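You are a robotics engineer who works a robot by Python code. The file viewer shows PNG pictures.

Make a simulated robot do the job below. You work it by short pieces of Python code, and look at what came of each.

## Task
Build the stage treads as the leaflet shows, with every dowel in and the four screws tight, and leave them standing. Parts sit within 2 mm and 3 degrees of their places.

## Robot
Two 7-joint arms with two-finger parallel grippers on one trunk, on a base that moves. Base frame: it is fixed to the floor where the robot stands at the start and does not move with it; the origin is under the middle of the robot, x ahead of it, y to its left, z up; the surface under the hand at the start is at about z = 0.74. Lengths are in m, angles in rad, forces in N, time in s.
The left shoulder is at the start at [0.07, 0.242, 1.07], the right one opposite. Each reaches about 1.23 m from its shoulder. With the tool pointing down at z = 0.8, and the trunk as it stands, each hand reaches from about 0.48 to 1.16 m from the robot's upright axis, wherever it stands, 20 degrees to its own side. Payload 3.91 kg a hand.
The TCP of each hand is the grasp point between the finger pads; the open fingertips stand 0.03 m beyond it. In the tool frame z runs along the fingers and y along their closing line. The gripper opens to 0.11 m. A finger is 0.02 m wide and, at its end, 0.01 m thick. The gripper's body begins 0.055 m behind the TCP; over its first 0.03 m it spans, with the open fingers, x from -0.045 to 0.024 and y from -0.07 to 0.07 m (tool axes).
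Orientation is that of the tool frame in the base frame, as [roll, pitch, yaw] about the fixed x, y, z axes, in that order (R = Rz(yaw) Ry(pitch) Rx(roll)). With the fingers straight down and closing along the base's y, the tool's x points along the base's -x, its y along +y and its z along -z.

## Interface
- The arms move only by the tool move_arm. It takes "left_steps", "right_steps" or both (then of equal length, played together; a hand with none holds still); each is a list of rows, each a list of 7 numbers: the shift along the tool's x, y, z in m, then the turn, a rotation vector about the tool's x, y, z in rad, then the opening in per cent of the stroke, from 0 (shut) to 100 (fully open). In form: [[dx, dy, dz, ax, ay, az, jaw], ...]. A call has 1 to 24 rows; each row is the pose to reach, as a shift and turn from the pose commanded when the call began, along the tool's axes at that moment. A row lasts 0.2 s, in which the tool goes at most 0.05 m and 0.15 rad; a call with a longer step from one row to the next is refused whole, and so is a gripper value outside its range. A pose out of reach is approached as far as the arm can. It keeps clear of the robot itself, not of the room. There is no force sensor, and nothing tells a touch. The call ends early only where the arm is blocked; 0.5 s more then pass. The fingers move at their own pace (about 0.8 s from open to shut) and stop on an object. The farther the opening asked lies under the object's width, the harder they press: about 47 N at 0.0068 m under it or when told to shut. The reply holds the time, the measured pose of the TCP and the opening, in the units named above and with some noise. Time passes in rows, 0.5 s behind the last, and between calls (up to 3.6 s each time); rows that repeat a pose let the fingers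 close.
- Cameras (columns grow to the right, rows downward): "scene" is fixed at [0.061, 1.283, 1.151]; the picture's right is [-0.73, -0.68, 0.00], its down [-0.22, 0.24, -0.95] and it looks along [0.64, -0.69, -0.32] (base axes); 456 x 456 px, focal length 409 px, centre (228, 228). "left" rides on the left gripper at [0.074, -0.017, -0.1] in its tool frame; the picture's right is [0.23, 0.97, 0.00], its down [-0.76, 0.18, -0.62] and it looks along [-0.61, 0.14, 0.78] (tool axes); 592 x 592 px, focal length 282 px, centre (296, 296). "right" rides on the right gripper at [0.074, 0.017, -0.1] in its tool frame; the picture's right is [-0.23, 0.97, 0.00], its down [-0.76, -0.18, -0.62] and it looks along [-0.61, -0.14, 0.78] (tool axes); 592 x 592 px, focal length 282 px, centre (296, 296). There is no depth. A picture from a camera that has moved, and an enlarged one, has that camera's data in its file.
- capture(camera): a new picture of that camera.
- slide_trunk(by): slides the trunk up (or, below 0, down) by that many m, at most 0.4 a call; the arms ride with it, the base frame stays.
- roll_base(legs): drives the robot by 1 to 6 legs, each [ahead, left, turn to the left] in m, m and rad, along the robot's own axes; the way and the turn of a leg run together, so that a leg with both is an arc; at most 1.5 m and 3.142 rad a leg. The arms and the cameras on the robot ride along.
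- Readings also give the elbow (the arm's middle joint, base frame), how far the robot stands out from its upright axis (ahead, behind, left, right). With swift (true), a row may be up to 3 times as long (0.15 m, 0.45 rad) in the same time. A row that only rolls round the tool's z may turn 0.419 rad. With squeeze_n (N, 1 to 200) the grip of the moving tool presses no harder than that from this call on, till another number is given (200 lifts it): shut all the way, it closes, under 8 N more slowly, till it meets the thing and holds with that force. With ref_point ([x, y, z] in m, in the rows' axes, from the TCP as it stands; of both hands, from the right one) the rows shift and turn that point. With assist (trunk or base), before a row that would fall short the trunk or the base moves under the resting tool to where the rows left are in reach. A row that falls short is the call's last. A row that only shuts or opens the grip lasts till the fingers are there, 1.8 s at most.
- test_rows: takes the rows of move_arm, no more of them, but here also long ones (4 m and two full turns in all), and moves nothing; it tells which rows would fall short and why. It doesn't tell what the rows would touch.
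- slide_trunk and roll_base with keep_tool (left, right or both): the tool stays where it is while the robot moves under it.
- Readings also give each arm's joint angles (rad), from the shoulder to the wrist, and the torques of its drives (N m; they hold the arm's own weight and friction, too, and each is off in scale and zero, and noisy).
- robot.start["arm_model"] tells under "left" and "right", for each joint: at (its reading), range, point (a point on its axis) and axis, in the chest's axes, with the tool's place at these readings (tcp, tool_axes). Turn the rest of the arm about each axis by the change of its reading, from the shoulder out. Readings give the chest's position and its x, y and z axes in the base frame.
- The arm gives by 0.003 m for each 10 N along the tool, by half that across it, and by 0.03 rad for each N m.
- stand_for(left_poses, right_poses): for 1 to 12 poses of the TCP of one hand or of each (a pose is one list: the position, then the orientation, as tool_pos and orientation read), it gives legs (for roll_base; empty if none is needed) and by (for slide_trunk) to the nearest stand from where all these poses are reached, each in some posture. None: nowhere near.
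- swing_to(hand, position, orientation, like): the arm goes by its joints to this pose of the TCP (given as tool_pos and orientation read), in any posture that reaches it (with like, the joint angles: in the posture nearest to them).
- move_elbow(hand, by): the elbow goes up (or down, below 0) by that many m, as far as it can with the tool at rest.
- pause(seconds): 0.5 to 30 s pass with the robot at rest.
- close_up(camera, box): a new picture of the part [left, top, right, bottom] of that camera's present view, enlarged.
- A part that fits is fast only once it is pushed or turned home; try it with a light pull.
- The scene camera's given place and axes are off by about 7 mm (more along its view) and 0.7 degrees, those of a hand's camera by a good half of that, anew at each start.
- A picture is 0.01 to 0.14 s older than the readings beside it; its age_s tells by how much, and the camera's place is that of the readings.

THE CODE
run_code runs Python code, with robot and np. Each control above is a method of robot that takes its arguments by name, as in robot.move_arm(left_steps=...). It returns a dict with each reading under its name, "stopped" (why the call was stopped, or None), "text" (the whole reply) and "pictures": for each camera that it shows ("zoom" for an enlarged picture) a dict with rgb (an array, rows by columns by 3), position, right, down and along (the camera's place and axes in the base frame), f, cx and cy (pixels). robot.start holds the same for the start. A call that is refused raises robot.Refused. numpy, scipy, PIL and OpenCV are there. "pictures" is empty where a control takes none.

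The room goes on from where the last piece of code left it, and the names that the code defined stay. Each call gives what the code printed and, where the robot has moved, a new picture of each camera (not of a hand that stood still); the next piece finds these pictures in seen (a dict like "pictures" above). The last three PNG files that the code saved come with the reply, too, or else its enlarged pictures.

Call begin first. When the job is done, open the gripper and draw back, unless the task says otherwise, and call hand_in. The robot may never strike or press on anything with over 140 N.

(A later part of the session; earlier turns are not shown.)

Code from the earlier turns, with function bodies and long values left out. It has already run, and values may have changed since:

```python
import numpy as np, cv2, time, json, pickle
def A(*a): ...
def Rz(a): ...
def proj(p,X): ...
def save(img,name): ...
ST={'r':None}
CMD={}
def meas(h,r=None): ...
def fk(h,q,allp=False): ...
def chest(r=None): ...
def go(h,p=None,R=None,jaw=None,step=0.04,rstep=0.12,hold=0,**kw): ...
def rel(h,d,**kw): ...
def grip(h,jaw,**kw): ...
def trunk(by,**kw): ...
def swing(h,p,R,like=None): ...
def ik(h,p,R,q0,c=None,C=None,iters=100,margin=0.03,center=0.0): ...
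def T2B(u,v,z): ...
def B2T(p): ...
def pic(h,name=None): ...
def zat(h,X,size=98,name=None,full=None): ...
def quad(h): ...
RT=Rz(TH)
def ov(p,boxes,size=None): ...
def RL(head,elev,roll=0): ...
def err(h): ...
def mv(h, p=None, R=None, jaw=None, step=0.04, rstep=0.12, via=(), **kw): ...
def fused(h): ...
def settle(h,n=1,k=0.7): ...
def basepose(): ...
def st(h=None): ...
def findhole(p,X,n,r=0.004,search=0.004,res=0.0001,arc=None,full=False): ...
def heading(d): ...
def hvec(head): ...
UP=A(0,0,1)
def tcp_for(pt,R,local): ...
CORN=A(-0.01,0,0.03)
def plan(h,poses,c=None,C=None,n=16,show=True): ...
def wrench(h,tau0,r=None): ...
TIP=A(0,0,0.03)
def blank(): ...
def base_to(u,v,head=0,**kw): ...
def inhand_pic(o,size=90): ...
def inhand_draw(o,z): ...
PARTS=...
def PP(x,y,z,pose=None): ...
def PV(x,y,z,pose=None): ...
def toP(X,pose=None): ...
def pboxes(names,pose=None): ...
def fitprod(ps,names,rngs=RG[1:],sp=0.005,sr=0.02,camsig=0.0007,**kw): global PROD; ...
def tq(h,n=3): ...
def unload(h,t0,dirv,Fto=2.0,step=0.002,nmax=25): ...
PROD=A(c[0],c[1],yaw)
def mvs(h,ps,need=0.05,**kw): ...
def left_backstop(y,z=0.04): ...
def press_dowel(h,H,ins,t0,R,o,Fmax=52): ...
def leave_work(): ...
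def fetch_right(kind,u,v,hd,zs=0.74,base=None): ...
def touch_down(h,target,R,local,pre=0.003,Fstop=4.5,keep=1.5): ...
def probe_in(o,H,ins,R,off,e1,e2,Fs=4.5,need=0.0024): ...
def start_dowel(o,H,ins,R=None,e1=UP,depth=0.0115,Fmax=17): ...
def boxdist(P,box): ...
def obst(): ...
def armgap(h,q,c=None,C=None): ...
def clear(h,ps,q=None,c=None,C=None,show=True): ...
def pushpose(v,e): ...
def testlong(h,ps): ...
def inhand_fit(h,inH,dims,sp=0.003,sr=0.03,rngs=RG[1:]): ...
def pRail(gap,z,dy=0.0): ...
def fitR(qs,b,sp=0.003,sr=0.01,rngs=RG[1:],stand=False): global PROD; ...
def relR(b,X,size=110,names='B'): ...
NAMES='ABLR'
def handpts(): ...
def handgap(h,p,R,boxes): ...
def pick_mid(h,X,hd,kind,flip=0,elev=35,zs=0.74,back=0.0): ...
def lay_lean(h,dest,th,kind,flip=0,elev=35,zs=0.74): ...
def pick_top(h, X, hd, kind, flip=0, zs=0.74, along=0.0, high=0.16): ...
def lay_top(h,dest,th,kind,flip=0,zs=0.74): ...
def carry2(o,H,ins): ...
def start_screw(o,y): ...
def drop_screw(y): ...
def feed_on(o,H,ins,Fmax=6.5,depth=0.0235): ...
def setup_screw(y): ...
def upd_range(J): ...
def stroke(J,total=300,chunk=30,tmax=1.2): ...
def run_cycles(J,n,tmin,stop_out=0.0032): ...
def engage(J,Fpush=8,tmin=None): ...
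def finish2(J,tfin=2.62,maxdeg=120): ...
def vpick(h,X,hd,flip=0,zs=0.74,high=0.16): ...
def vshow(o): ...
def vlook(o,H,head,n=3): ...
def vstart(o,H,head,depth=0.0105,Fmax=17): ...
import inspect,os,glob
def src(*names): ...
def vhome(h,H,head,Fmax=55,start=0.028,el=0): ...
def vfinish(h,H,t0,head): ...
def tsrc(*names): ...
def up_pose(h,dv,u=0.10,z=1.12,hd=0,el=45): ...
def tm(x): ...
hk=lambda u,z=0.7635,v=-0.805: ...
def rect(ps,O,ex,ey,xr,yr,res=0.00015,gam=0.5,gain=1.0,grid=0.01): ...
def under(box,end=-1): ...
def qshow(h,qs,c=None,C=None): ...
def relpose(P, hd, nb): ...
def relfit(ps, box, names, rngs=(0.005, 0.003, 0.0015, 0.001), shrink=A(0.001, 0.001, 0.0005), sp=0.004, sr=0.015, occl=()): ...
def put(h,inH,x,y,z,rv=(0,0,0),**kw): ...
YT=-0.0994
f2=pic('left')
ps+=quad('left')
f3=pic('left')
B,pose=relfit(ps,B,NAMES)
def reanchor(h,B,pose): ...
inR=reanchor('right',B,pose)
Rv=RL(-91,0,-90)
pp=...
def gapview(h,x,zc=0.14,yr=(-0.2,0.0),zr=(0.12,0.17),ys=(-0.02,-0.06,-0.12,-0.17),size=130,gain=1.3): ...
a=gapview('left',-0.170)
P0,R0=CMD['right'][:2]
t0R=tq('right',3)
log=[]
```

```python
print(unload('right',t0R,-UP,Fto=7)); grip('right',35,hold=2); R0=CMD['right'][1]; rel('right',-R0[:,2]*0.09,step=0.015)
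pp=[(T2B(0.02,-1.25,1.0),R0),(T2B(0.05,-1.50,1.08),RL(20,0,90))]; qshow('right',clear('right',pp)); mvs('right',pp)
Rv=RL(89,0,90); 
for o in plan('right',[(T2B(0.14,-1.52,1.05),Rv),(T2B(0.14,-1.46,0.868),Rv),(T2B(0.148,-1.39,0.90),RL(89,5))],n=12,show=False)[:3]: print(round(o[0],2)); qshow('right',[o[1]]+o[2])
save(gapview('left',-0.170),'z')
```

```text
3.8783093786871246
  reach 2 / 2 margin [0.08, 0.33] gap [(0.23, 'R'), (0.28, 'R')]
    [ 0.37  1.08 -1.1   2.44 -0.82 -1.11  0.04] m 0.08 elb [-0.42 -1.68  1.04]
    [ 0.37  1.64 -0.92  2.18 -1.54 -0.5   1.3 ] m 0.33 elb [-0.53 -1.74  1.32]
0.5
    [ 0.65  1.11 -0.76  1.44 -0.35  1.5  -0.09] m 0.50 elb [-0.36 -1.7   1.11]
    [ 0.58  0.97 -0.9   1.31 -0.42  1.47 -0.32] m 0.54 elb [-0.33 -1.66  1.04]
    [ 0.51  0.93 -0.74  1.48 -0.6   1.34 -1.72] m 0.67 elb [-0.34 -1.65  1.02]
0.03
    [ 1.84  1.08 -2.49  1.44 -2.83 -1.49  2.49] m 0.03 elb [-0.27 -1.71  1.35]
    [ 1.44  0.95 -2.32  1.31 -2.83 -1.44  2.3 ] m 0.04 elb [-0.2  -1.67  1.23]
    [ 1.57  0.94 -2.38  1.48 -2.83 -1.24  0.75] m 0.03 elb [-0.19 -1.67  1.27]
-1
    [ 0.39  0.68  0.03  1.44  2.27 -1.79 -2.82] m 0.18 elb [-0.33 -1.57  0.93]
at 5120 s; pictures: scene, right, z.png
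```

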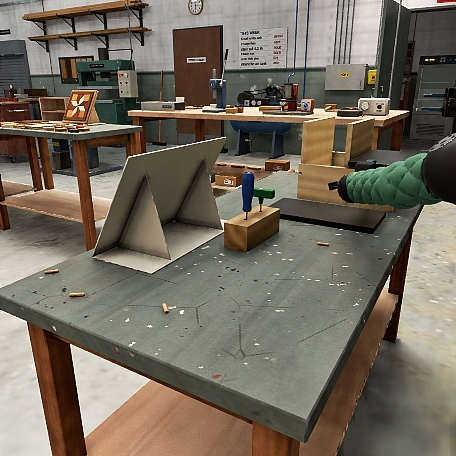

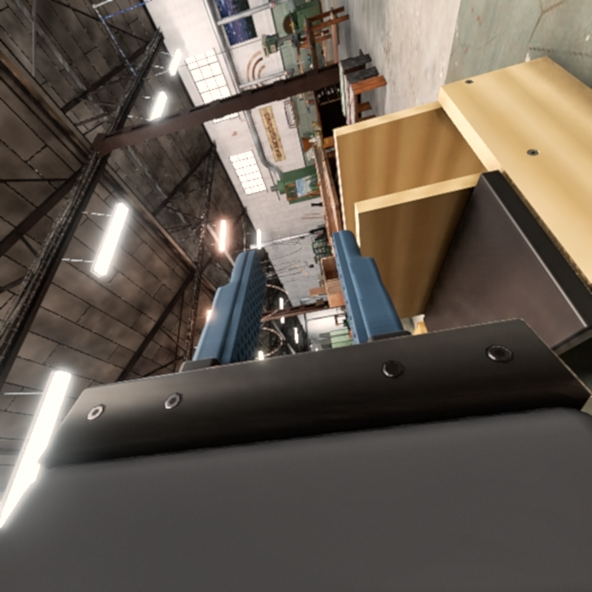

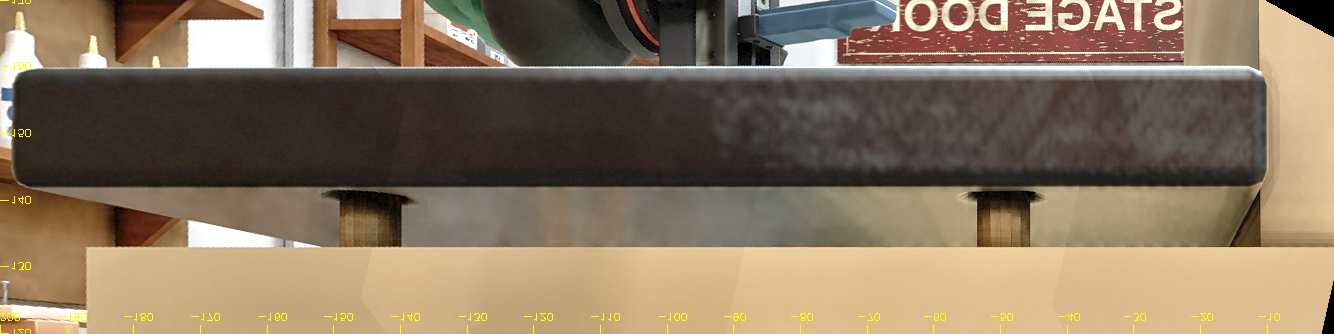

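```python
Pw=T2B(0.08,-1.60,1.10); Rw=RL(80,0,90)
q,e=ik('right',Pw,Rw,A(0.65,1.2,-0.76,1.5,-0.35,1.3,-0.09),center=0.1); print(np.round(q,2),e)
try: swing('right',Pw,Rw,like=q)
except robot.Refused as ex: print(ex)
st()
pp=[(T2B(0.14,-1.50,1.0),Rv),(T2B(0.14,-1.46,0.868),Rv)]; qshow('right',clear('right',pp))
if ST['r']['right_joint angles'][5]>0:
    mvs('right',pp,jaw=70); save(gapview('right',0.170),'z')
```

```text
[ 0.56  1.34 -0.74  1.52 -0.17  1.43 -0.17] 3.536893605051398e-11
left T [ 0.1454 -0.9446  0.8677] z [-0.02 -1.   -0.01] x [ 1.   -0.02  0.  ] w 0.0767 q [ 0.63  0.9  -1.21  1.83 -0.26  0.59 -0.46] elb [-0.12 -0.35  1.02]
right T [ 0.0808 -1.5997  1.1003] z [ 0.17  0.99 -0.01] x [ 0.99 -0.17  0.  ] w 0.0388 q [ 0.54  1.35 -0.71  1.53 -0.17  1.43 -0.17] elb [-0.45 -1.73  1.2 ]
t 5124.0 base [-0.506 -0.949 -8.264] chest z 1.3029
  reach 2 / 2 margin [0.53, 0.54] gap [(0.28, 'R'), (0.22, 'R')]
    [ 0.64  1.09 -0.83  1.43 -0.35  1.48 -0.17] m 0.53 elb [-0.35 -1.69  1.1 ]
    [ 0.59  0.98 -0.92  1.32 -0.4   1.46 -0.32] m 0.54 elb [-0.33 -1.66  1.04]
at 5126 s; pictures: scene, right, z.png
```

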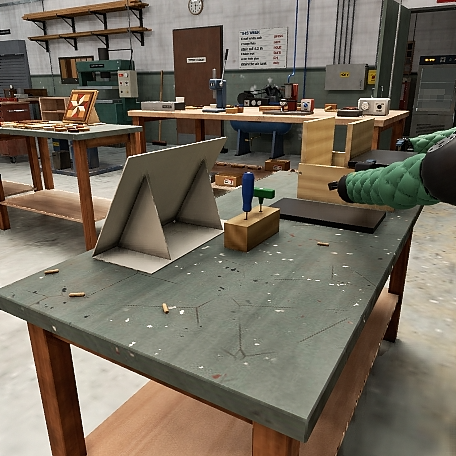

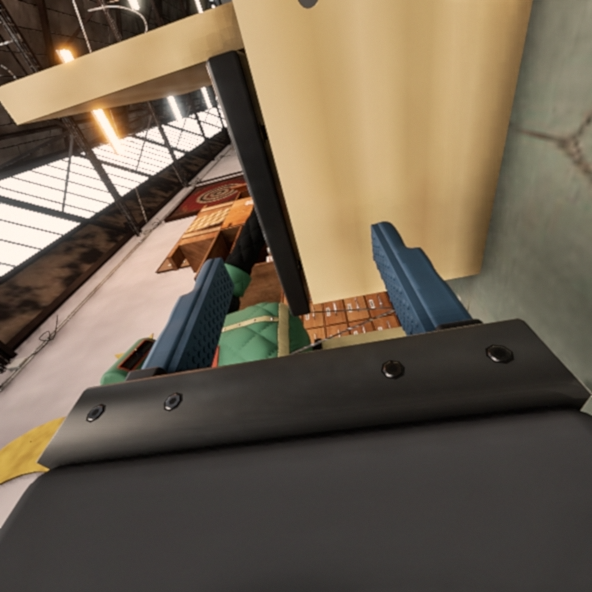

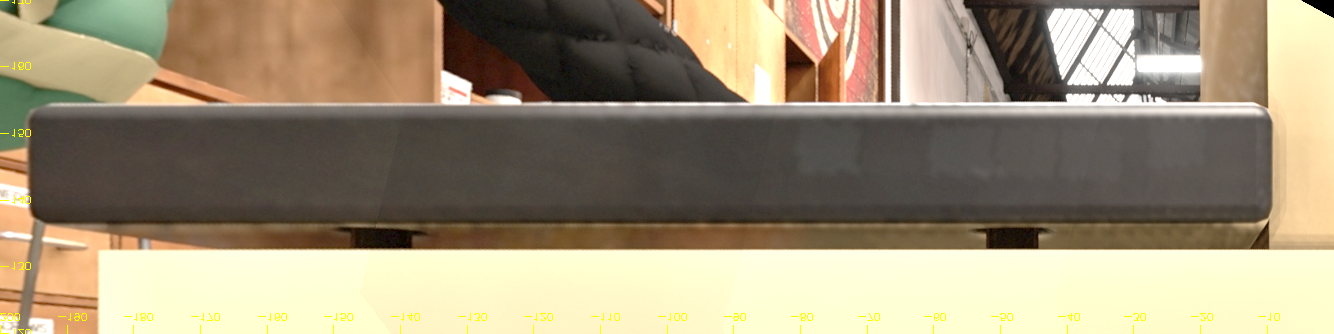

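```python
s='''
def press2(pts,Rs,locs,Fmax=62,start=0.014,nmax=45,zero=None):
    # pts: final contact points per hand; the higher hand always moves next
    hs=list(pts); off={}; t0={}; d={h:0 for h in hs}; e={h:start for h in hs}; f={h:0 for h in hs}; log={h:[] for h in hs}; iT=RT.T@(-UP)
    for h in hs:
        mv(h,tcp_for(pts[h]+UP*start,Rs[h],locs[h]),Rs[h],step=0.015); settle(h,k=0.5); t0[h]=tq(h,2)
    for i in range(nmax*len(hs)):
        todo=[h for h in hs if f[h]<Fmax]
        if not todo: break
        h=max(todo,key=lambda k:e[k]-f[k]*0.00002); d[h]+=0.002 if (8<f[h]<Fmax-15) else 0.0013
        go(h,tcp_for(pts[h]+UP*(start-d[h]),Rs[h],locs[h]),Rs[h],verbose=False,tolp=0.05,tolr=0.15)
        F=wrench(h,t0[h]); f[h]=F@iT; P,Rm=fused(h); e[h]=(P+Rm@locs[h]-pts[h])[2]; fl=np.linalg.norm(F-f[h]*iT)
        log[h].append('%.1f/%.0f'%(e[h]*1000,f[h]))
        if fl>22 or e[h]<-0.004: print('stop',h,F,e[h]); break
    for h in hs: print(' ',h,' '.join(log[h]))
    return t0
def release2(t0):
    for k in range(2):
        for h in t0: rel(h,UP*0.005,verbose=False,tolp=0.05,tolr=0.15)
    for h in t0: unload(h,t0[h],-UP); rel(h,UP*0.012,verbose=False)
'''
open('/workdir/lib19.py','a').write(s); exec(compile(open('/workdir/lib19.py').read(),'/workdir/lib19.py','exec'))
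hdR=heading(PV(-1,0,0)); hdL=heading(PV(1,0,0)); Rs={'left':RL(hdL,6),'right':RL(hdR,6)}; locs={'left':CORN,'right':CORN}
pts={'left':PP(-0.162,-0.096,0.150),'right':PP(0.162,-0.096,0.150)}
for h in pts:
    P,R=CMD[h][:2]; pp=[(P+UP*0.07-R[:,2]*0.02,R),(tcp_for(pts[h]+UP*0.04-Rs[h][:,2]*0.06,Rs[h],CORN),Rs[h]),(tcp_for(pts[h]+UP*0.025,Rs[h],CORN),Rs[h])]; clear(h,pp); mvs(h,pp,jaw=0)
t0=press2(pts,Rs,locs); release2(t0); blank()
```

```text
reach 3 / 3 margin [0.6, 0.57, 0.61] gap [(0.15, 'drv'), (0.17, 'drv'), (0.16, 'L')]
  reach 3 / 3 margin [0.54, 0.59, 0.69] gap [(0.24, 'R'), (0.22, 'R'), (0.16, 'R')]
  left 13.0/-1 10.9/-1 10.3/0 9.7/-2 7.4/1 8.1/5 7.9/7 7.0/9 6.7/12 7.1/18 6.6/23 5.3/26 4.9/30 4.2/35 4.1/40 3.8/42 2.7/47 2.3/48 2.1/51 2.6/53 1.9/54 1.8/57 0.6/60 -0.3/63
  right 12.9/-2 11.6/-0 10.8/-0 9.1/-1 7.9/0 6.2/-0 4.3/-1 3.8/-0 3.5/4 3.0/4 2.7/6 1.9/8 1.5/12 1.3/16 -0.7/20 0.6/24 0.1/29 0.5/34 0.8/40 0.2/46 -0.1/51 -0.1/54 -0.8/59 -0.7/61 -0.8/68
at 5168 s; pictures: scene, right, left
```

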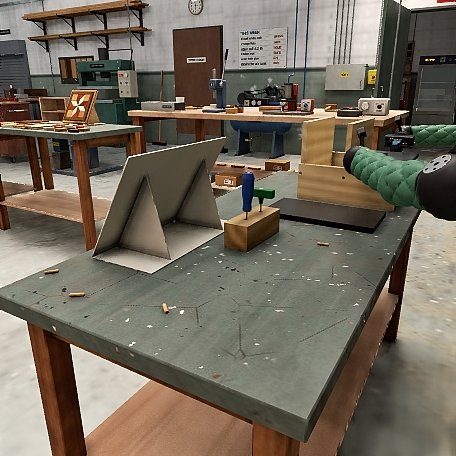

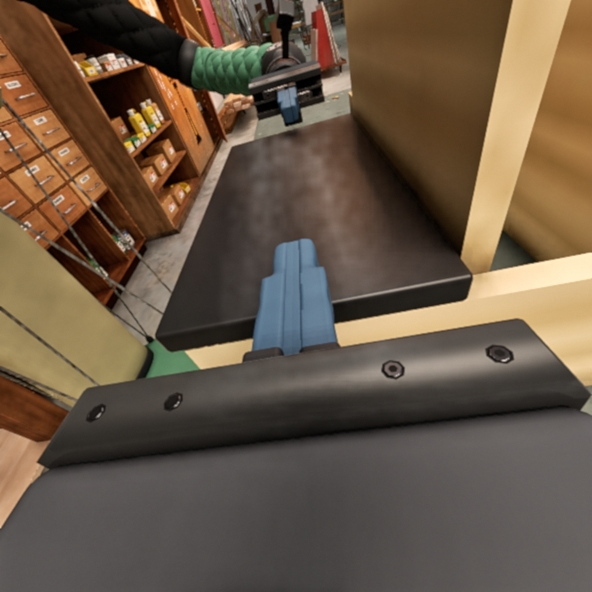

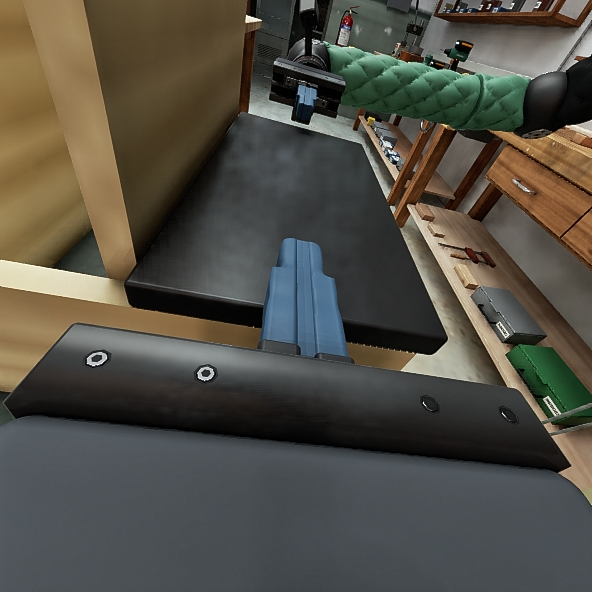

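```python
t0=press2({'left':pts['left']},Rs,locs,Fmax=78,start=0.005); release2(t0)
def sidelook(h,z=0.885):
    sx=-1 if h=='left' else 1; Rv=RL(hdL,0,-90) if h=='left' else RL(hdR,0,90); P,R=CMD[h][:2]; Pv=PP(sx*0.258,-0.098,z-0.74)
    mvs(h,[(P-R[:,2]*0.07+UP*0.02,R),(Pv+UP*0.06,Rv),(Pv,Rv)],jaw=70); return gapview(h,sx*0.179,zr=(0.118,0.16))
save(np.vstack([sidelook('left'),sidelook('right')]),'z')
```

```text
STOPPED: stopped in row 1 (left hand): the arm was blocked; the commanded pose is now the measured one
Traceback (most recent call last):
  File "code281", line 1, in <module>
    t0=press2({'left':pts['left']},Rs,locs,Fmax=78,start=0.005); release2(t0)
Halt: stopped in row 1 (left hand): the arm was blocked; the commanded pose is now the measured one
at 5179 s; pictures: scene, left
```

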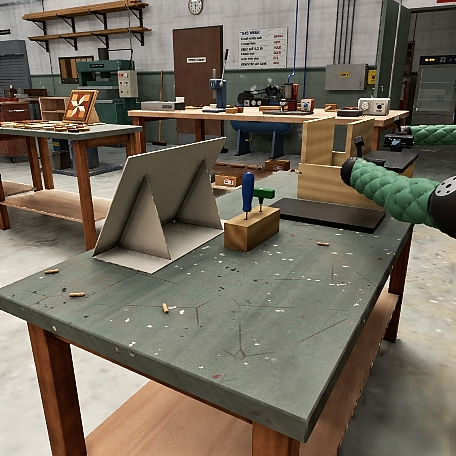

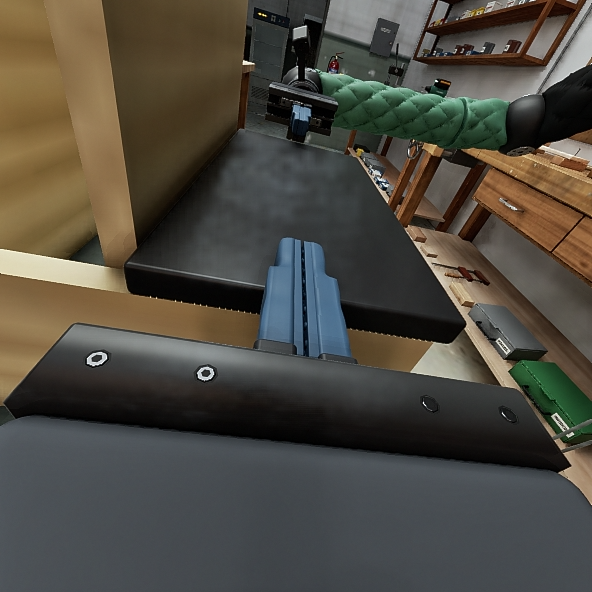

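```python
st(); P,Rm=meas('left'); print(np.round(toP(P+Rm@CORN),4))
rel('left',UP*0.02,step=0.005)
def sidelook(h,z=0.885):
    sx=-1 if h=='left' else 1; Rv=RL(hdL,0,-90) if h=='left' else RL(hdR,0,90); P,R=CMD[h][:2]; Pv=PP(sx*0.258,-0.098,z-0.74)
    mvs(h,[(P-R[:,2]*0.07+UP*0.02,R),(Pv+UP*0.06,Rv),(Pv,Rv)],jaw=70); return gapview(h,sx*0.179,zr=(0.118,0.16))
save(np.vstack([sidelook('left'),sidelook('right')]),'z')
```

```text
left T [ 0.157  -1.0083  0.9012] z [-0.02 -1.   -0.01] x [-0.   -0.01  1.  ] w 0.0092 q [ 0.48  0.73 -0.93  1.84 -0.74  0.6  -1.6 ] elb [-0.14 -0.41  0.94]
right T [ 0.1498 -1.3909  0.9135] z [ 0.02  0.99 -0.1 ] x [0.01 0.1  0.99] w 0.0 q [ 0.4   0.88 -0.53  1.52 -0.73  1.4  -1.6 ] elb [-0.36 -1.62  0.98]
t 5179.1 base [-0.506 -0.949 -8.264] chest z 1.3022
[-0.1622 -0.0908  0.151 ]
off left [-0.0021 -0.0035 -0.0015] [ 0.0224 -0.0005  0.006 ]
at 5191 s; pictures: scene, right, left, z.png
```

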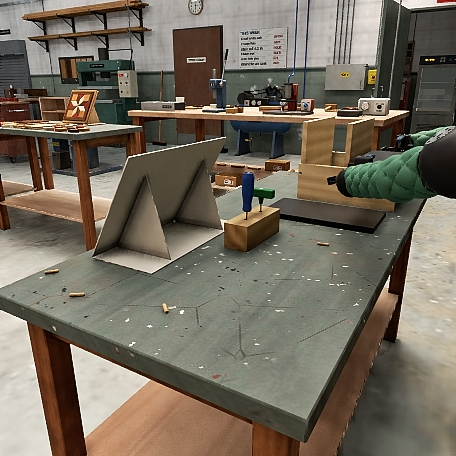

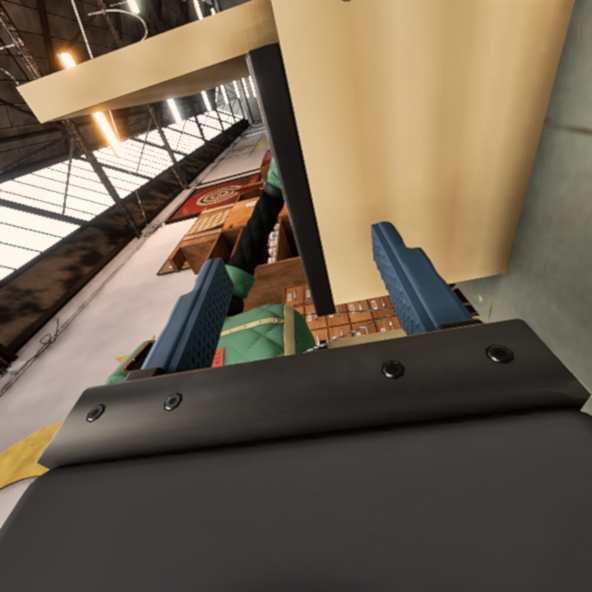

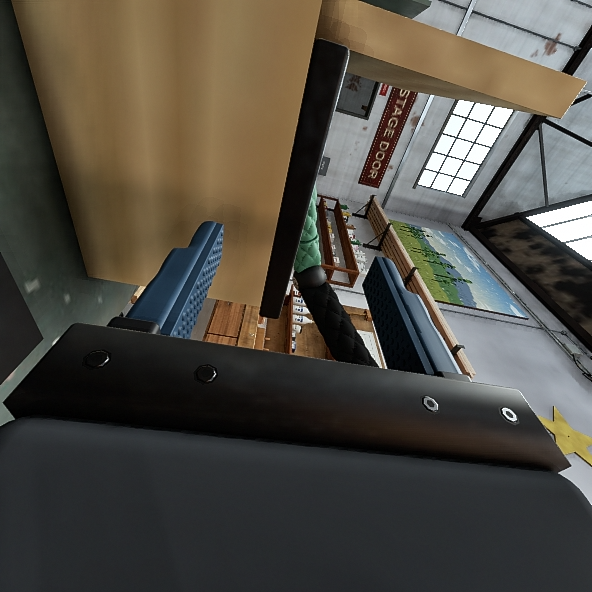

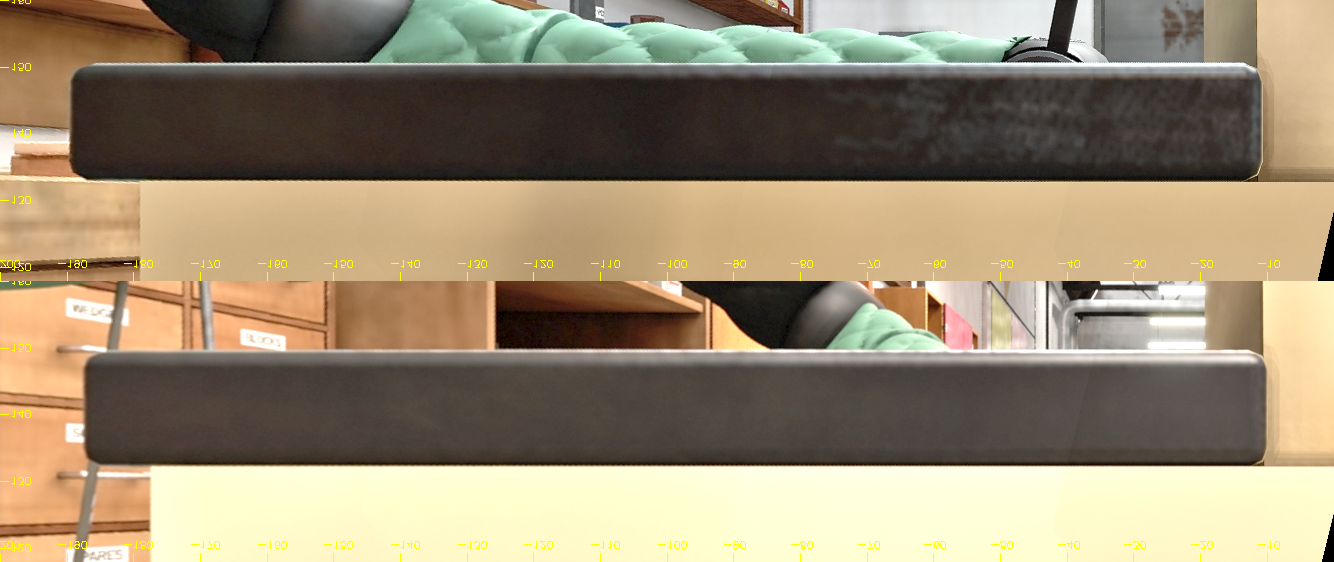

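```python
PARTS['T']=((0,-0.0994,0.141),(0.357,0.1785,0.018)); NAMES='ABLRT'
for h,s in (('left',1),('right',-1)):
    P,R=CMD[h][:2]; b=basepose()
    pp=[(P-R[:,2]*0.05+UP*0.12,R),(P-R[:,2]*0.06+UP*0.22,RL(-80*s,15)),((T2B(0.16,-0.72,1.17),RL(-45,45)) if h=='left' else (T2B(0.16,-1.42,1.17),RL(40,45)))]
    qshow(h,clear(h,pp)); print([handgap(h,p,r,list(obst().values())) for p,r in pp]); mvs(h,pp,jaw=26)
st(); base_to(-0.50,-0.80,0); base_to(-0.39,-0.32,0); st(); blank()
```

```text
reach 3 / 3 margin [0.53, 0.32, 0.18] gap [(0.14, 'drv'), (0.25, 'drv'), (0.39, 'drv')]
    [ 0.75  1.06 -1.18  1.98 -0.23  0.59 -0.3 ] m 0.53 elb [-0.13 -0.3   1.1 ]
    [ 0.9   1.17 -1.12  2.19 -1.04  0.38 -0.88] m 0.32 elb [-0.14 -0.27  1.17]
    [ 1.26  1.43 -1.24  2.34 -1.82  0.85  0.34] m 0.18 elb [-0.22 -0.21  1.29]
[[0.19, 0.121, 0.164], [0.242, 0.253, 0.287], [0.285, 0.34, 0.364]]
  reach 3 / 3 margin [0.51, 0.7, 0.48] gap [(0.28, 'T'), (0.33, 'A'), (0.31, 'A')]
    [ 0.65  1.09 -0.82  1.41 -0.35  1.5  -0.17] m 0.51 elb [-0.35 -1.69  1.1 ]
    [ 0.64  1.2  -0.65  1.6  -0.57  1.31 -1.47] m 0.70 elb [-0.39 -1.72  1.15]
    [ 1.    1.29 -0.91  2.04 -1.53  0.96 -0.18] m 0.48 elb [-0.38 -1.73  1.23]
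[[0.19, 0.238, 0.227], [0.24, 0.286, 0.286], [0.225, 0.27, 0.272]]
left T [ 0.1596 -0.7219  1.1713] z [ 0.5  -0.5  -0.71] x [ 0.5  -0.5   0.71] w 0.0288 q [ 1.38  1.44 -1.36  2.35 -1.82  0.85  0.36] elb [-0.22 -0.21  1.29]
right T [ 0.1586 -1.4215  1.17  ] z [ 0.54  0.46 -0.71] x [0.54 0.45 0.71] w 0.0285 q [ 0.83  1.26 -0.7   2.05 -1.56  1.02 -0.18] elb [-0.39 -1.73  1.2 ]
t 5205.8 base [-0.506 -0.949 -8.264] chest z 1.3039
base [-0.502 -0.801 -0.185]
base [-0.392 -0.319 -0.415]
left T [ 0.2399 -0.0008  1.1716] z [ 0.56 -0.43 -0.71] x [ 0.56 -0.43  0.71] w 0.0288 q [ 1.38  1.44 -1.36  2.35 -1.82  0.85  0.36] elb [-0.21  0.45  1.29]
right T [ 0.3364 -0.6929  1.1697] z [ 0.47  0.53 -0.71] x [0.47 0.52 0.71] w 0.0285 q [ 0.83  1.26 -0.7   2.05 -1.56  1.02 -0.18] elb [-0.16 -1.07  1.2 ]
t 5211.6 base [-0.392 -0.319 -0.415] chest z 1.304
at 5212 s; pictures: scene, right, left
```

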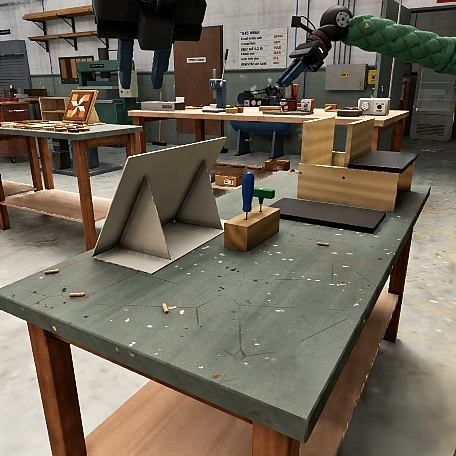

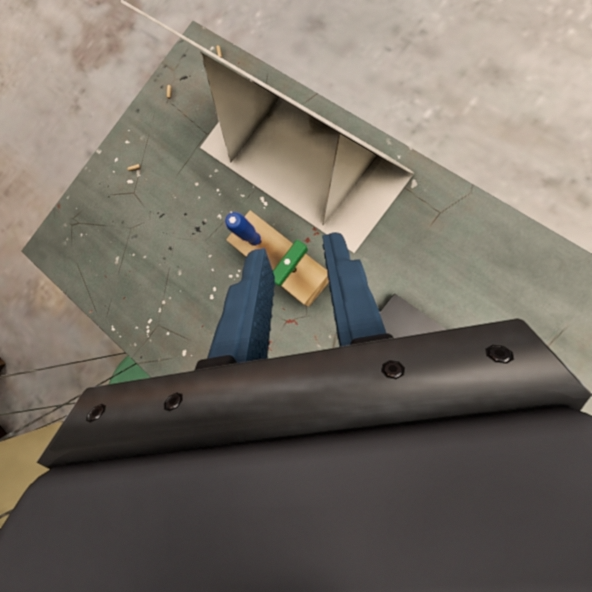

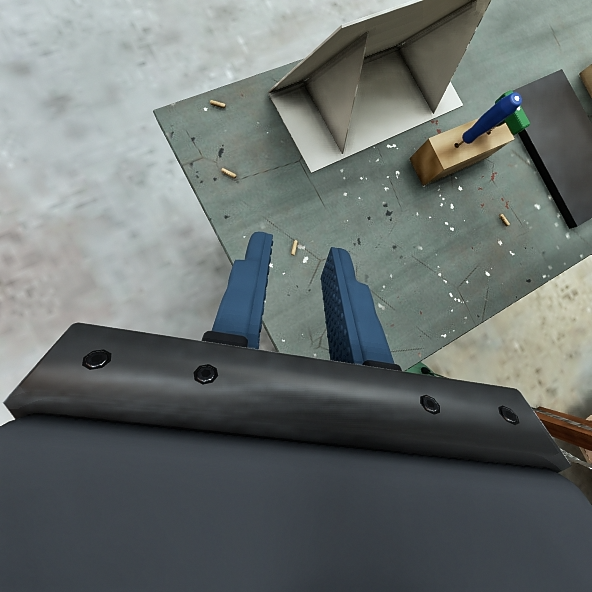

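```python
OB=list(obst().values())
def pickcheck(h,X,th,via):
    R=RL(th,90); pp=list(via)+[(tcp_for(X+UP*0.16,R,TIP),R),(tcp_for(X+UP*0.055-hvec(th)*0.03,R,TIP),R),(tcp_for(X+hvec(th)*0.01,R,TIP),R)]
    qs=clear(h,pp); print('   ',[handgap(h,p,r,OB) for p,r in pp]); print('   ',np.round(qs[-1],2))
XL=T2B(0.661,-0.119,0.744); viaL=[(T2B(0.45,-0.02,1.15),RL(0,65)),(T2B(0.65,-0.07,1.05),RL(49,90))]; pickcheck('left',XL,49,viaL)
XR=T2B(0.176,-0.598,0.744); viaR=[(T2B(0.20,-0.65,1.05),RL(15,80))]; pickcheck('right',XR,9,viaR)
blank()
```

```text
reach 5 / 5 margin [0.63, 0.5, 0.62, 0.66, 0.11] gap [(0.33, 'leaf'), (0.23, 'leaf'), (0.1, 'leaf'), (0.03, 'leaf'), (0.06, 'leaf')]
    [[0.233, 0.284, 0.314], [0.125, 0.177, 0.235], [0.039, 0.064, 0.154], [0.01, 0.036, 0.127], [0.049, 0.068, 0.163]]
    [ 1.24  0.04 -1.59  0.14 -1.58  1.24  0.97]
  reach 4 / 4 margin [0.23, 0.29, 0.33, 0.48] gap [(0.28, 'drv'), (0.18, 'drv'), (0.13, 'drv'), (0.08, 'drv')]
    [[0.201, 0.235, 0.215], [0.124, 0.13, 0.088], [0.143, 0.119, 0.068], [0.103, 0.08, 0.029]]
    [ 0.91  1.01 -1.49  2.04 -2.11  1.32  0.93]
at 5212 s; pictures: none, as the robot has not moved
```

```python
s=inspect.getsource(pick_top).replace('high=0.16):','high=0.16,back=0.03):').replace('hvec(th)*0.03,','hvec(th)*back,')+'\n'+inspect.getsource(vpick).replace('high=0.16):','high=0.16,back=0.03):').replace('high=high)','high=high,back=back)').replace('ax-0.015','ax-0.014')
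open('/workdir/lib20.py','w').write(s); exec(compile(s,'/workdir/lib20.py','exec'))
mvs('right',viaR); oR=vpick('right',XR,9); zR=inhand_draw(oR,inhand_pic(oR,90))
mvs('right',[(T2B(0.17,-0.62,1.0),RL(9,90)),(T2B(0.25,-0.62,1.17),RL(40,45))])
trunk(-0.13); st(); pickcheck('left',XL,49,viaL)
R=RL(49,90); print(handgap('left',tcp_for(XL+UP*0.055,R,TIP),R,OB)); save(zR,'z')
```

```text
touch [-0.4, -3.2, -2.2, -7.5] -1.2
  dowel at [ 0.1747 -0.5998  0.744 ] 9.5 touch -0.7 w 0.0065 ax -9.6
left T [0.2388 0.0004 1.0401] z [ 0.56 -0.43 -0.71] x [ 0.56 -0.43  0.71] w 0.0288 q [ 1.38  1.44 -1.35  2.35 -1.82  0.85  0.36] elb [-0.21  0.46  1.16]
right T [ 0.2499 -0.6187  1.0416] z [ 0.54  0.46 -0.71] x [0.54 0.46 0.71] w 0.0065 q [ 0.81  1.3  -0.72  2.32 -1.82  1.01  0.26] elb [-0.18 -1.08  1.08]
t 5233.2 base [-0.392 -0.319 -0.415] chest z 1.1748
  reach 5 / 5 margin [0.51, 0.41, 0.53, 0.63, 0.61] gap [(0.33, 'leaf'), (0.23, 'leaf'), (0.1, 'leaf'), (0.03, 'leaf'), (0.06, 'leaf')]
    [[0.233, 0.284, 0.314], [0.125, 0.177, 0.235], [0.039, 0.064, 0.154], [0.01, 0.036, 0.127], [0.049, 0.068, 0.163]]
    [ 1.39  0.28 -1.66  0.65 -1.56  1.34  1.23]
[0.039, 0.059, 0.153]
at 5233 s; pictures: scene, right, left, z.png
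```

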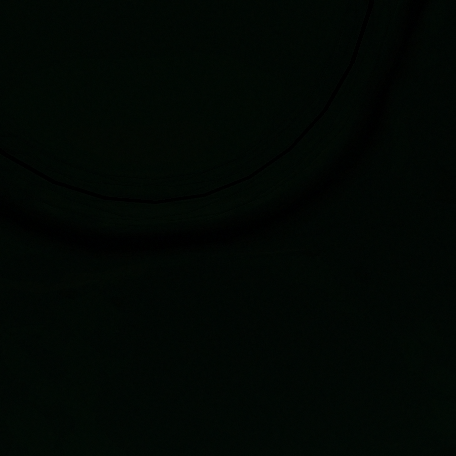

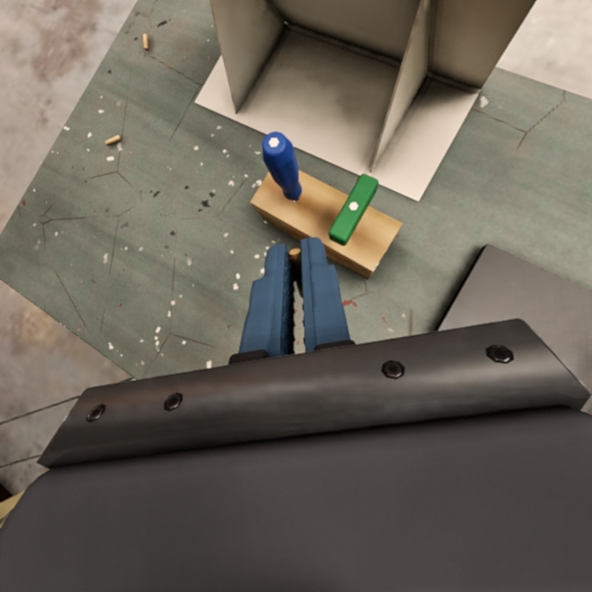

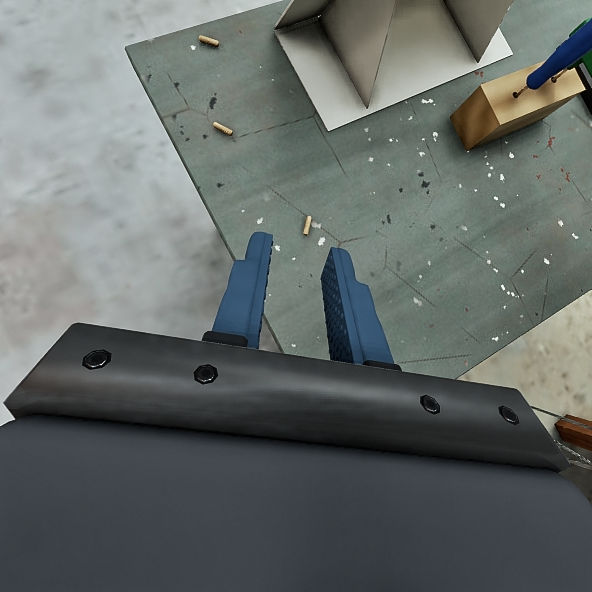

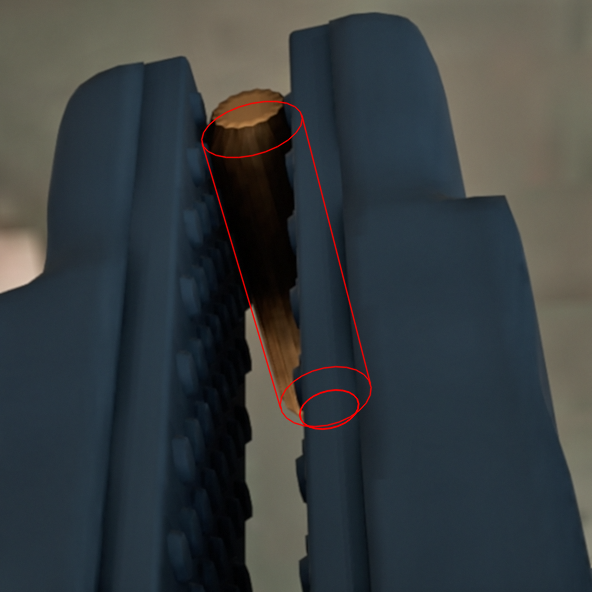

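```python
c,C=chest(); q=np.array(ST['r']['left_joint angles']); W=c+fk('left',q,True)[2]@C.T; S=np.linspace(W[3],W[5],50); cam=A(0.061,1.283,1.151)
print(np.round(B2T(cam),3),'dist to forearm axis',np.linalg.norm(S-cam,axis=1).min().round(3), 'torques',ST['r']['left_joint torques'],err('left'))
f=pic('right'); print(proj(f,cam), (cam-f['position'])@f['along'])
blank()
```

```text
[-0.123  0.404  1.151] dist to forearm axis 0.036 torques [20.41, 7.14, 15.61, -1.52, 0.02, -0.7, 0.1] (array([0., 0., 0.]), array([0., 0., 0.]))
[-1133.7261    44.2537] 0.21202121131072352
at 5233 s; pictures: none, as the robot has not moved
```

```python
mvs('left',viaL); oL=vpick('left',XL,49,back=0.0); print(oL['tip']); z=vshow(oL); print(st())
```

```text
touch [-0.8, -1.8, -2.2, -5.7] -3.0
  dowel at [ 0.6604 -0.1211  0.744 ] 51.9 touch -1.1 w 0.0061 ax -9.2
[-0.0232  0.      0.026 ]
left T [ 0.665  -0.1123  0.829 ] z [-0.  0. -1.] x [0.62 0.79 0.  ] w 0.0061 q [ 1.38  0.35 -1.44  0.82 -1.75  1.48  1.36] elb [0.19 0.08 1.07]
right T [ 0.2494 -0.621   1.0404] z [ 0.54  0.46 -0.71] x [0.54 0.45 0.71] w 0.0065 q [ 0.83  1.31 -0.72  2.33 -1.82  1.01  0.27] elb [-0.18 -1.08  1.08]
t 5250.2 base [-0.392 -0.319 -0.415] chest z 1.17
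None
at 5250 s; pictures: scene, left, z.png
```

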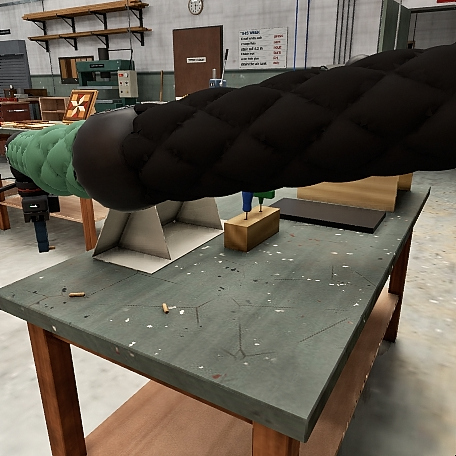

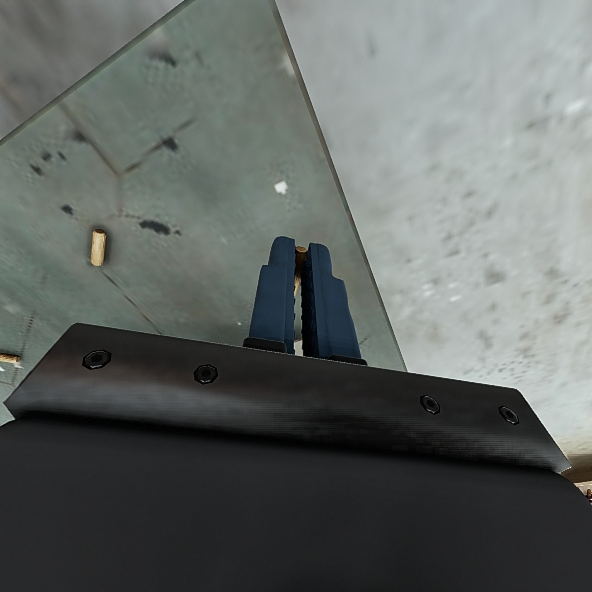

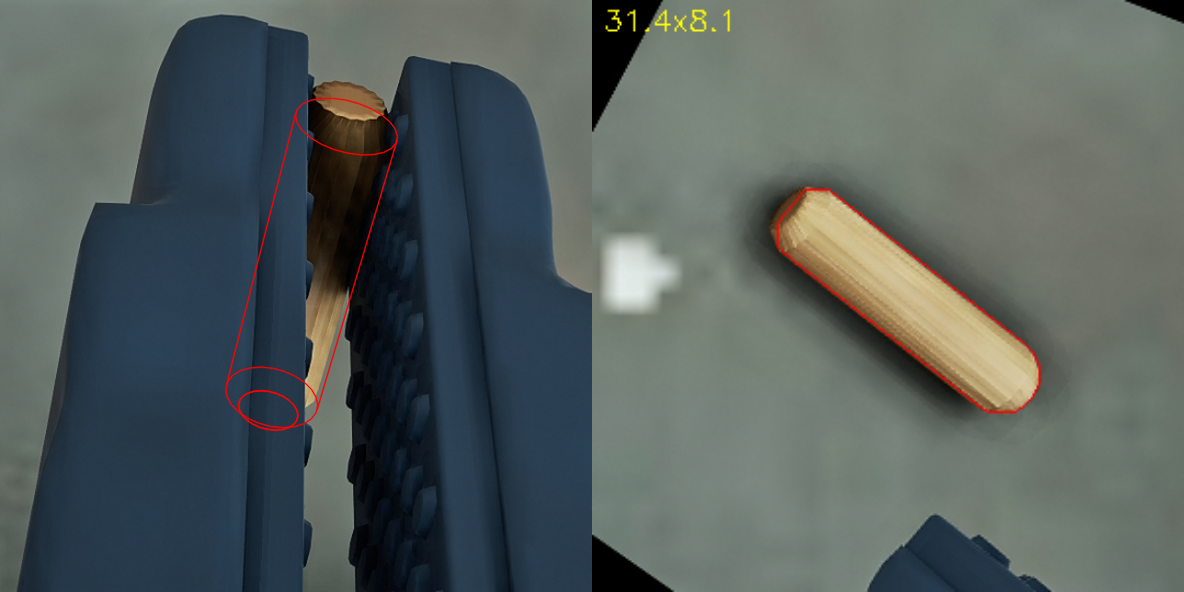

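```python
mvs('left',[(T2B(0.665,-0.09,0.92),CMD['left'][1])]+viaL[::-1]+[(T2B(0.30,-0.04,1.08),RL(-45,45))])
trunk(0.135); st(); base_to(-0.44,-1.20,0); st()
fitprod(quad('left')+quad('right'),NAMES)
ims=[]
for h,sx in (('left',-1),('right',1)):
    hd=hdL if h=='left' else hdR; pp=[(PP(sx*0.19,0.05,0.38),RL(hd+sx*-10,25))]; qshow(h,clear(h,pp)); mvs(h,pp)
ps=quad('left')+quad('right'); fitprod(ps,NAMES); hdR=heading(PV(-1,0,0)); hdL=heading(PV(1,0,0))
for h,sx in (('left',-1),('right',1)):
    for y in (0,0.1616):
        H=PP(sx*0.109,y-0.001,0.282); z=zat(h,H,70); Y,sc,rr,im=findhole(z,H,UP,0.004,0.005,full=True); print(h,np.round(toP(Y),4),round(sc,2)); ims.append(cv2.resize(im,(300,300)))
save(np.hstack(ims),'z')
```

```text
left T [ 0.2992 -0.0393  1.2156] z [ 0.5  -0.5  -0.71] x [ 0.5 -0.5  0.7] w 0.0061 q [ 1.42  1.28 -1.3   2.22 -1.67  0.92  0.2 ] elb [-0.13  0.43  1.29]
right T [ 0.2515 -0.62    1.1757] z [ 0.54  0.46 -0.71] x [0.54 0.45 0.71] w 0.0065 q [ 0.82  1.31 -0.72  2.33 -1.82  1.    0.26] elb [-0.18 -1.08  1.22]
t 5257.6 base [-0.392 -0.319 -0.415] chest z 1.3079
base [-0.441 -1.193 -1.274]
left T [ 0.253  -0.9239  1.2161] z [ 0.49 -0.5  -0.71] x [ 0.5  -0.51  0.7 ] w 0.0061 q [ 1.42  1.28 -1.3   2.22 -1.67  0.93  0.2 ] elb [-0.17 -0.45  1.29]
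right T [ 0.1976 -1.5025  1.1763] z [ 0.55  0.45 -0.71] x [0.55 0.45 0.71] w 0.0065 q [ 0.82  1.31 -0.72  2.33 -1.82  1.    0.26] elb [-0.24 -1.96  1.22]
t 5263.3 base [-0.441 -1.193 -1.274] chest z 1.3096
  prod moved [-0.2  0.6] 0.12 at [ 0.2441 -1.2014] -90.88
  reach 1 / 1 margin [0.58] gap [(0.21, 'A')]
    [ 1.08  1.07 -1.18  1.93 -0.95  0.74 -0.96] m 0.58 elb [-0.09 -0.5   1.19]
  reach 1 / 1 margin [0.57] gap [(0.21, 'A')]
    [ 0.79  0.95 -0.77  1.94 -1.2   0.92 -0.8 ] m 0.57 elb [-0.12 -1.87  1.09]
  prod moved [-0.3 -0.3] 0.11 at [ 0.2438 -1.2017] -90.77
left [-0.1099 -0.0004  0.282 ] 1.0
left [-0.11    0.1604  0.282 ] 1.0
right [0.1096 0.0008 0.282 ] 1.0
right [0.1097 0.1621 0.282 ] 1.0
at 5272 s; pictures: scene, right, left, z.png
```

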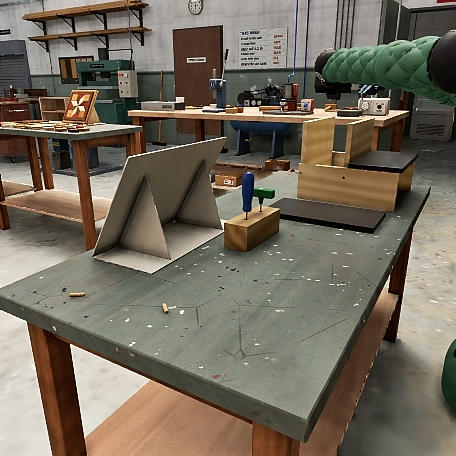

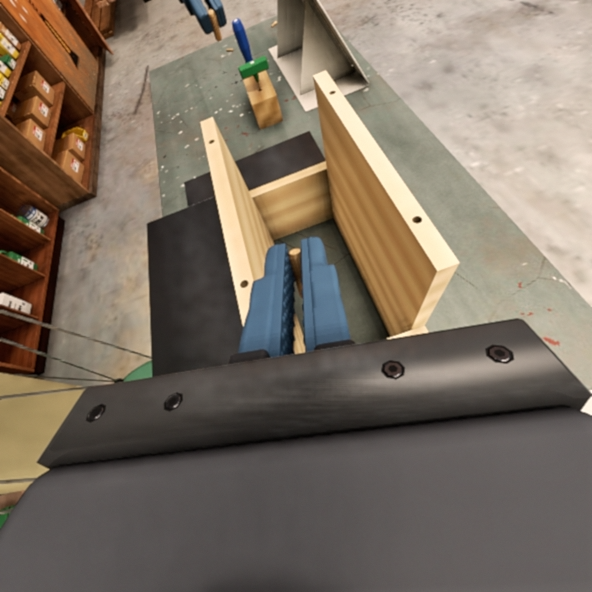

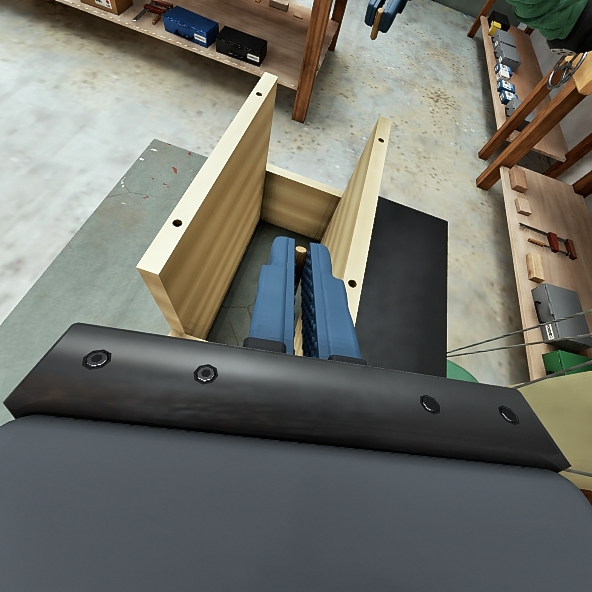

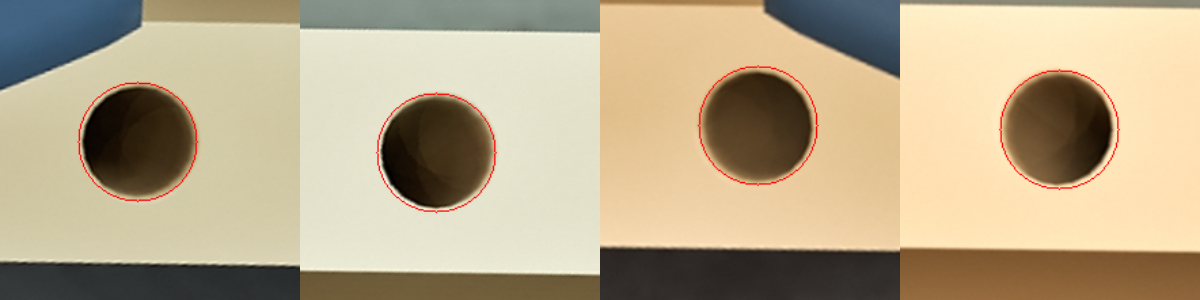

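```python
H=PP(-0.110,0.1606,0.282); R=RL(hdL,0)
pp=[(tcp_for(H+UP*0.06-R[:,2]*0.05,R,oL['tip']),R),(tcp_for(H-UP*0.01,R,oL['tip']),R)]; qshow('left',clear('left',pp)); mvs('left',pp[:1])
HBL,t0L,_=vstart(oL,H,hdL,depth=0.0098); print(np.round(toP(HBL),4))
```

```text
reach 2 / 2 margin [0.99, 1.02] gap [(0.15, 'leaf'), (0.11, 'B')]
    [ 0.91  0.81 -0.95  1.52 -0.49  1.02 -1.48] m 0.99 elb [-0.03 -0.59  1.08]
    [ 0.85  0.73 -0.97  1.47 -0.53  0.98 -1.55] m 1.02 elb [-0.02 -0.62  1.05]
  hole [0.4 0.1 0. ] spread [0.2 0.1 0. ]
  probe (0, 0) -1.2/-0 0.6/1 0.1/0 2.3/0 2.4/1 2.3/4 4.5/5
  feed 5.4/6/2 4.2/8/1 6.1/10/2 6.1/10/2 6.3/13/2 7.6/14/1 7.8/15/1 8.3/16/2 8.6/19/3
[-0.1101  0.1609  0.282 ]
at 5291 s; pictures: scene, left, z.png
```

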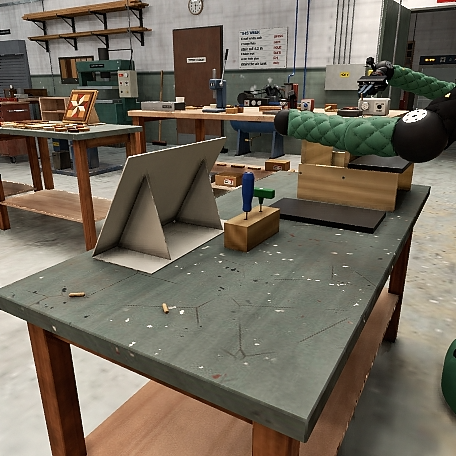

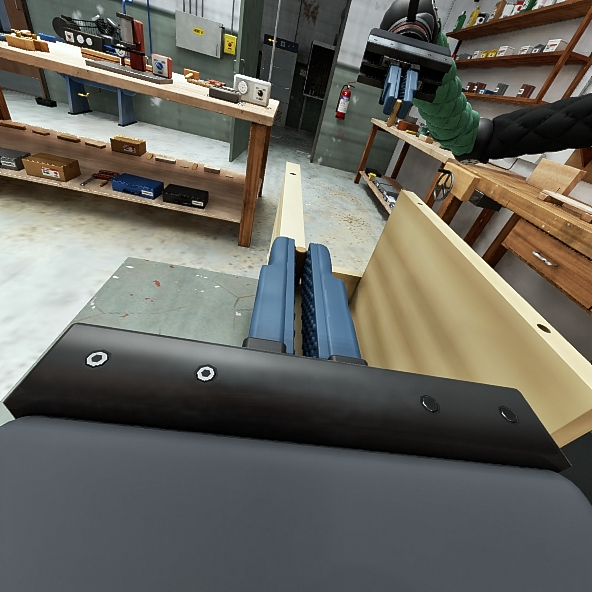

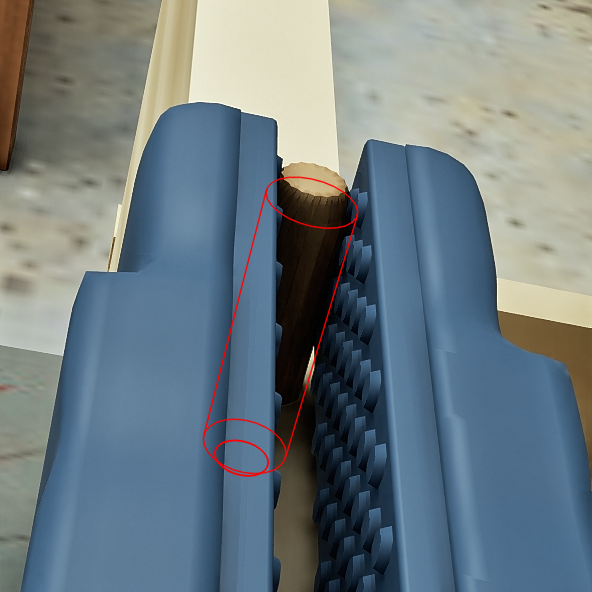

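```python
vhome.__defaults__=(55,0.028,3)
vfinish('left',HBL,t0L,hdL); zz=cv2.cvtColor(cv2.imread('z.png'),cv2.COLOR_BGR2RGB); save(zz,'a')
mvs('left',[(PP(-0.22,0.10,0.36),RL(hdL,10))])
H=PP(0.110,0.1616,0.282); R=RL(hdR,0)
pp=[(tcp_for(H+UP*0.06-R[:,2]*0.05,R,oR['tip']),R),(tcp_for(H-UP*0.01,R,oR['tip']),R)]; qshow('right',clear('right',pp)); mvs('right',pp[:1])
HBR,t0R,_=vstart(oR,H,hdR,depth=0.0098); print(np.round(toP(HBR),4))
```

```text
home 26.0/-1/0 22.5/0/1 21.0/-0/1 20.7/4/0 20.3/8/1 20.5/14/2 20.1/18/2 18.1/21/1 18.1/24/1 15.9/26/3 15.7/30/4 14.5/33/1 13.8/33/3 13.0/36/5 11.7/37/5 11.4/41/3 11.0/42/6 9.7/45/4 9.3/46/3 9.5/51/5 9.4/53/4 9.1/55/5
  reach 2 / 2 margin [0.86, 0.9] gap [(0.18, 'B'), (0.11, 'B')]
    [ 0.73  0.65 -0.61  1.51 -0.8   1.15 -1.28] m 0.86 elb [-0.06 -1.76  1.  ]
    [ 0.7   0.59 -0.67  1.47 -0.82  1.1  -1.37] m 0.90 elb [-0.06 -1.73  0.97]
  hole [-0.2 -0.9  0. ] spread [0.1 0.2 0. ]
  probe (0, 0) -0.5/1 -0.8/-1 0.9/0 0.8/1 2.3/0 2.7/1 3.2/3 4.0/2
  feed 4.6/5/2 5.1/5/2 5.5/6/3 7.3/5/5 8.2/5/3 9.9/7/2
[0.1106 0.1615 0.282 ]
at 5332 s; pictures: scene, right, left, a.png, z.png
```

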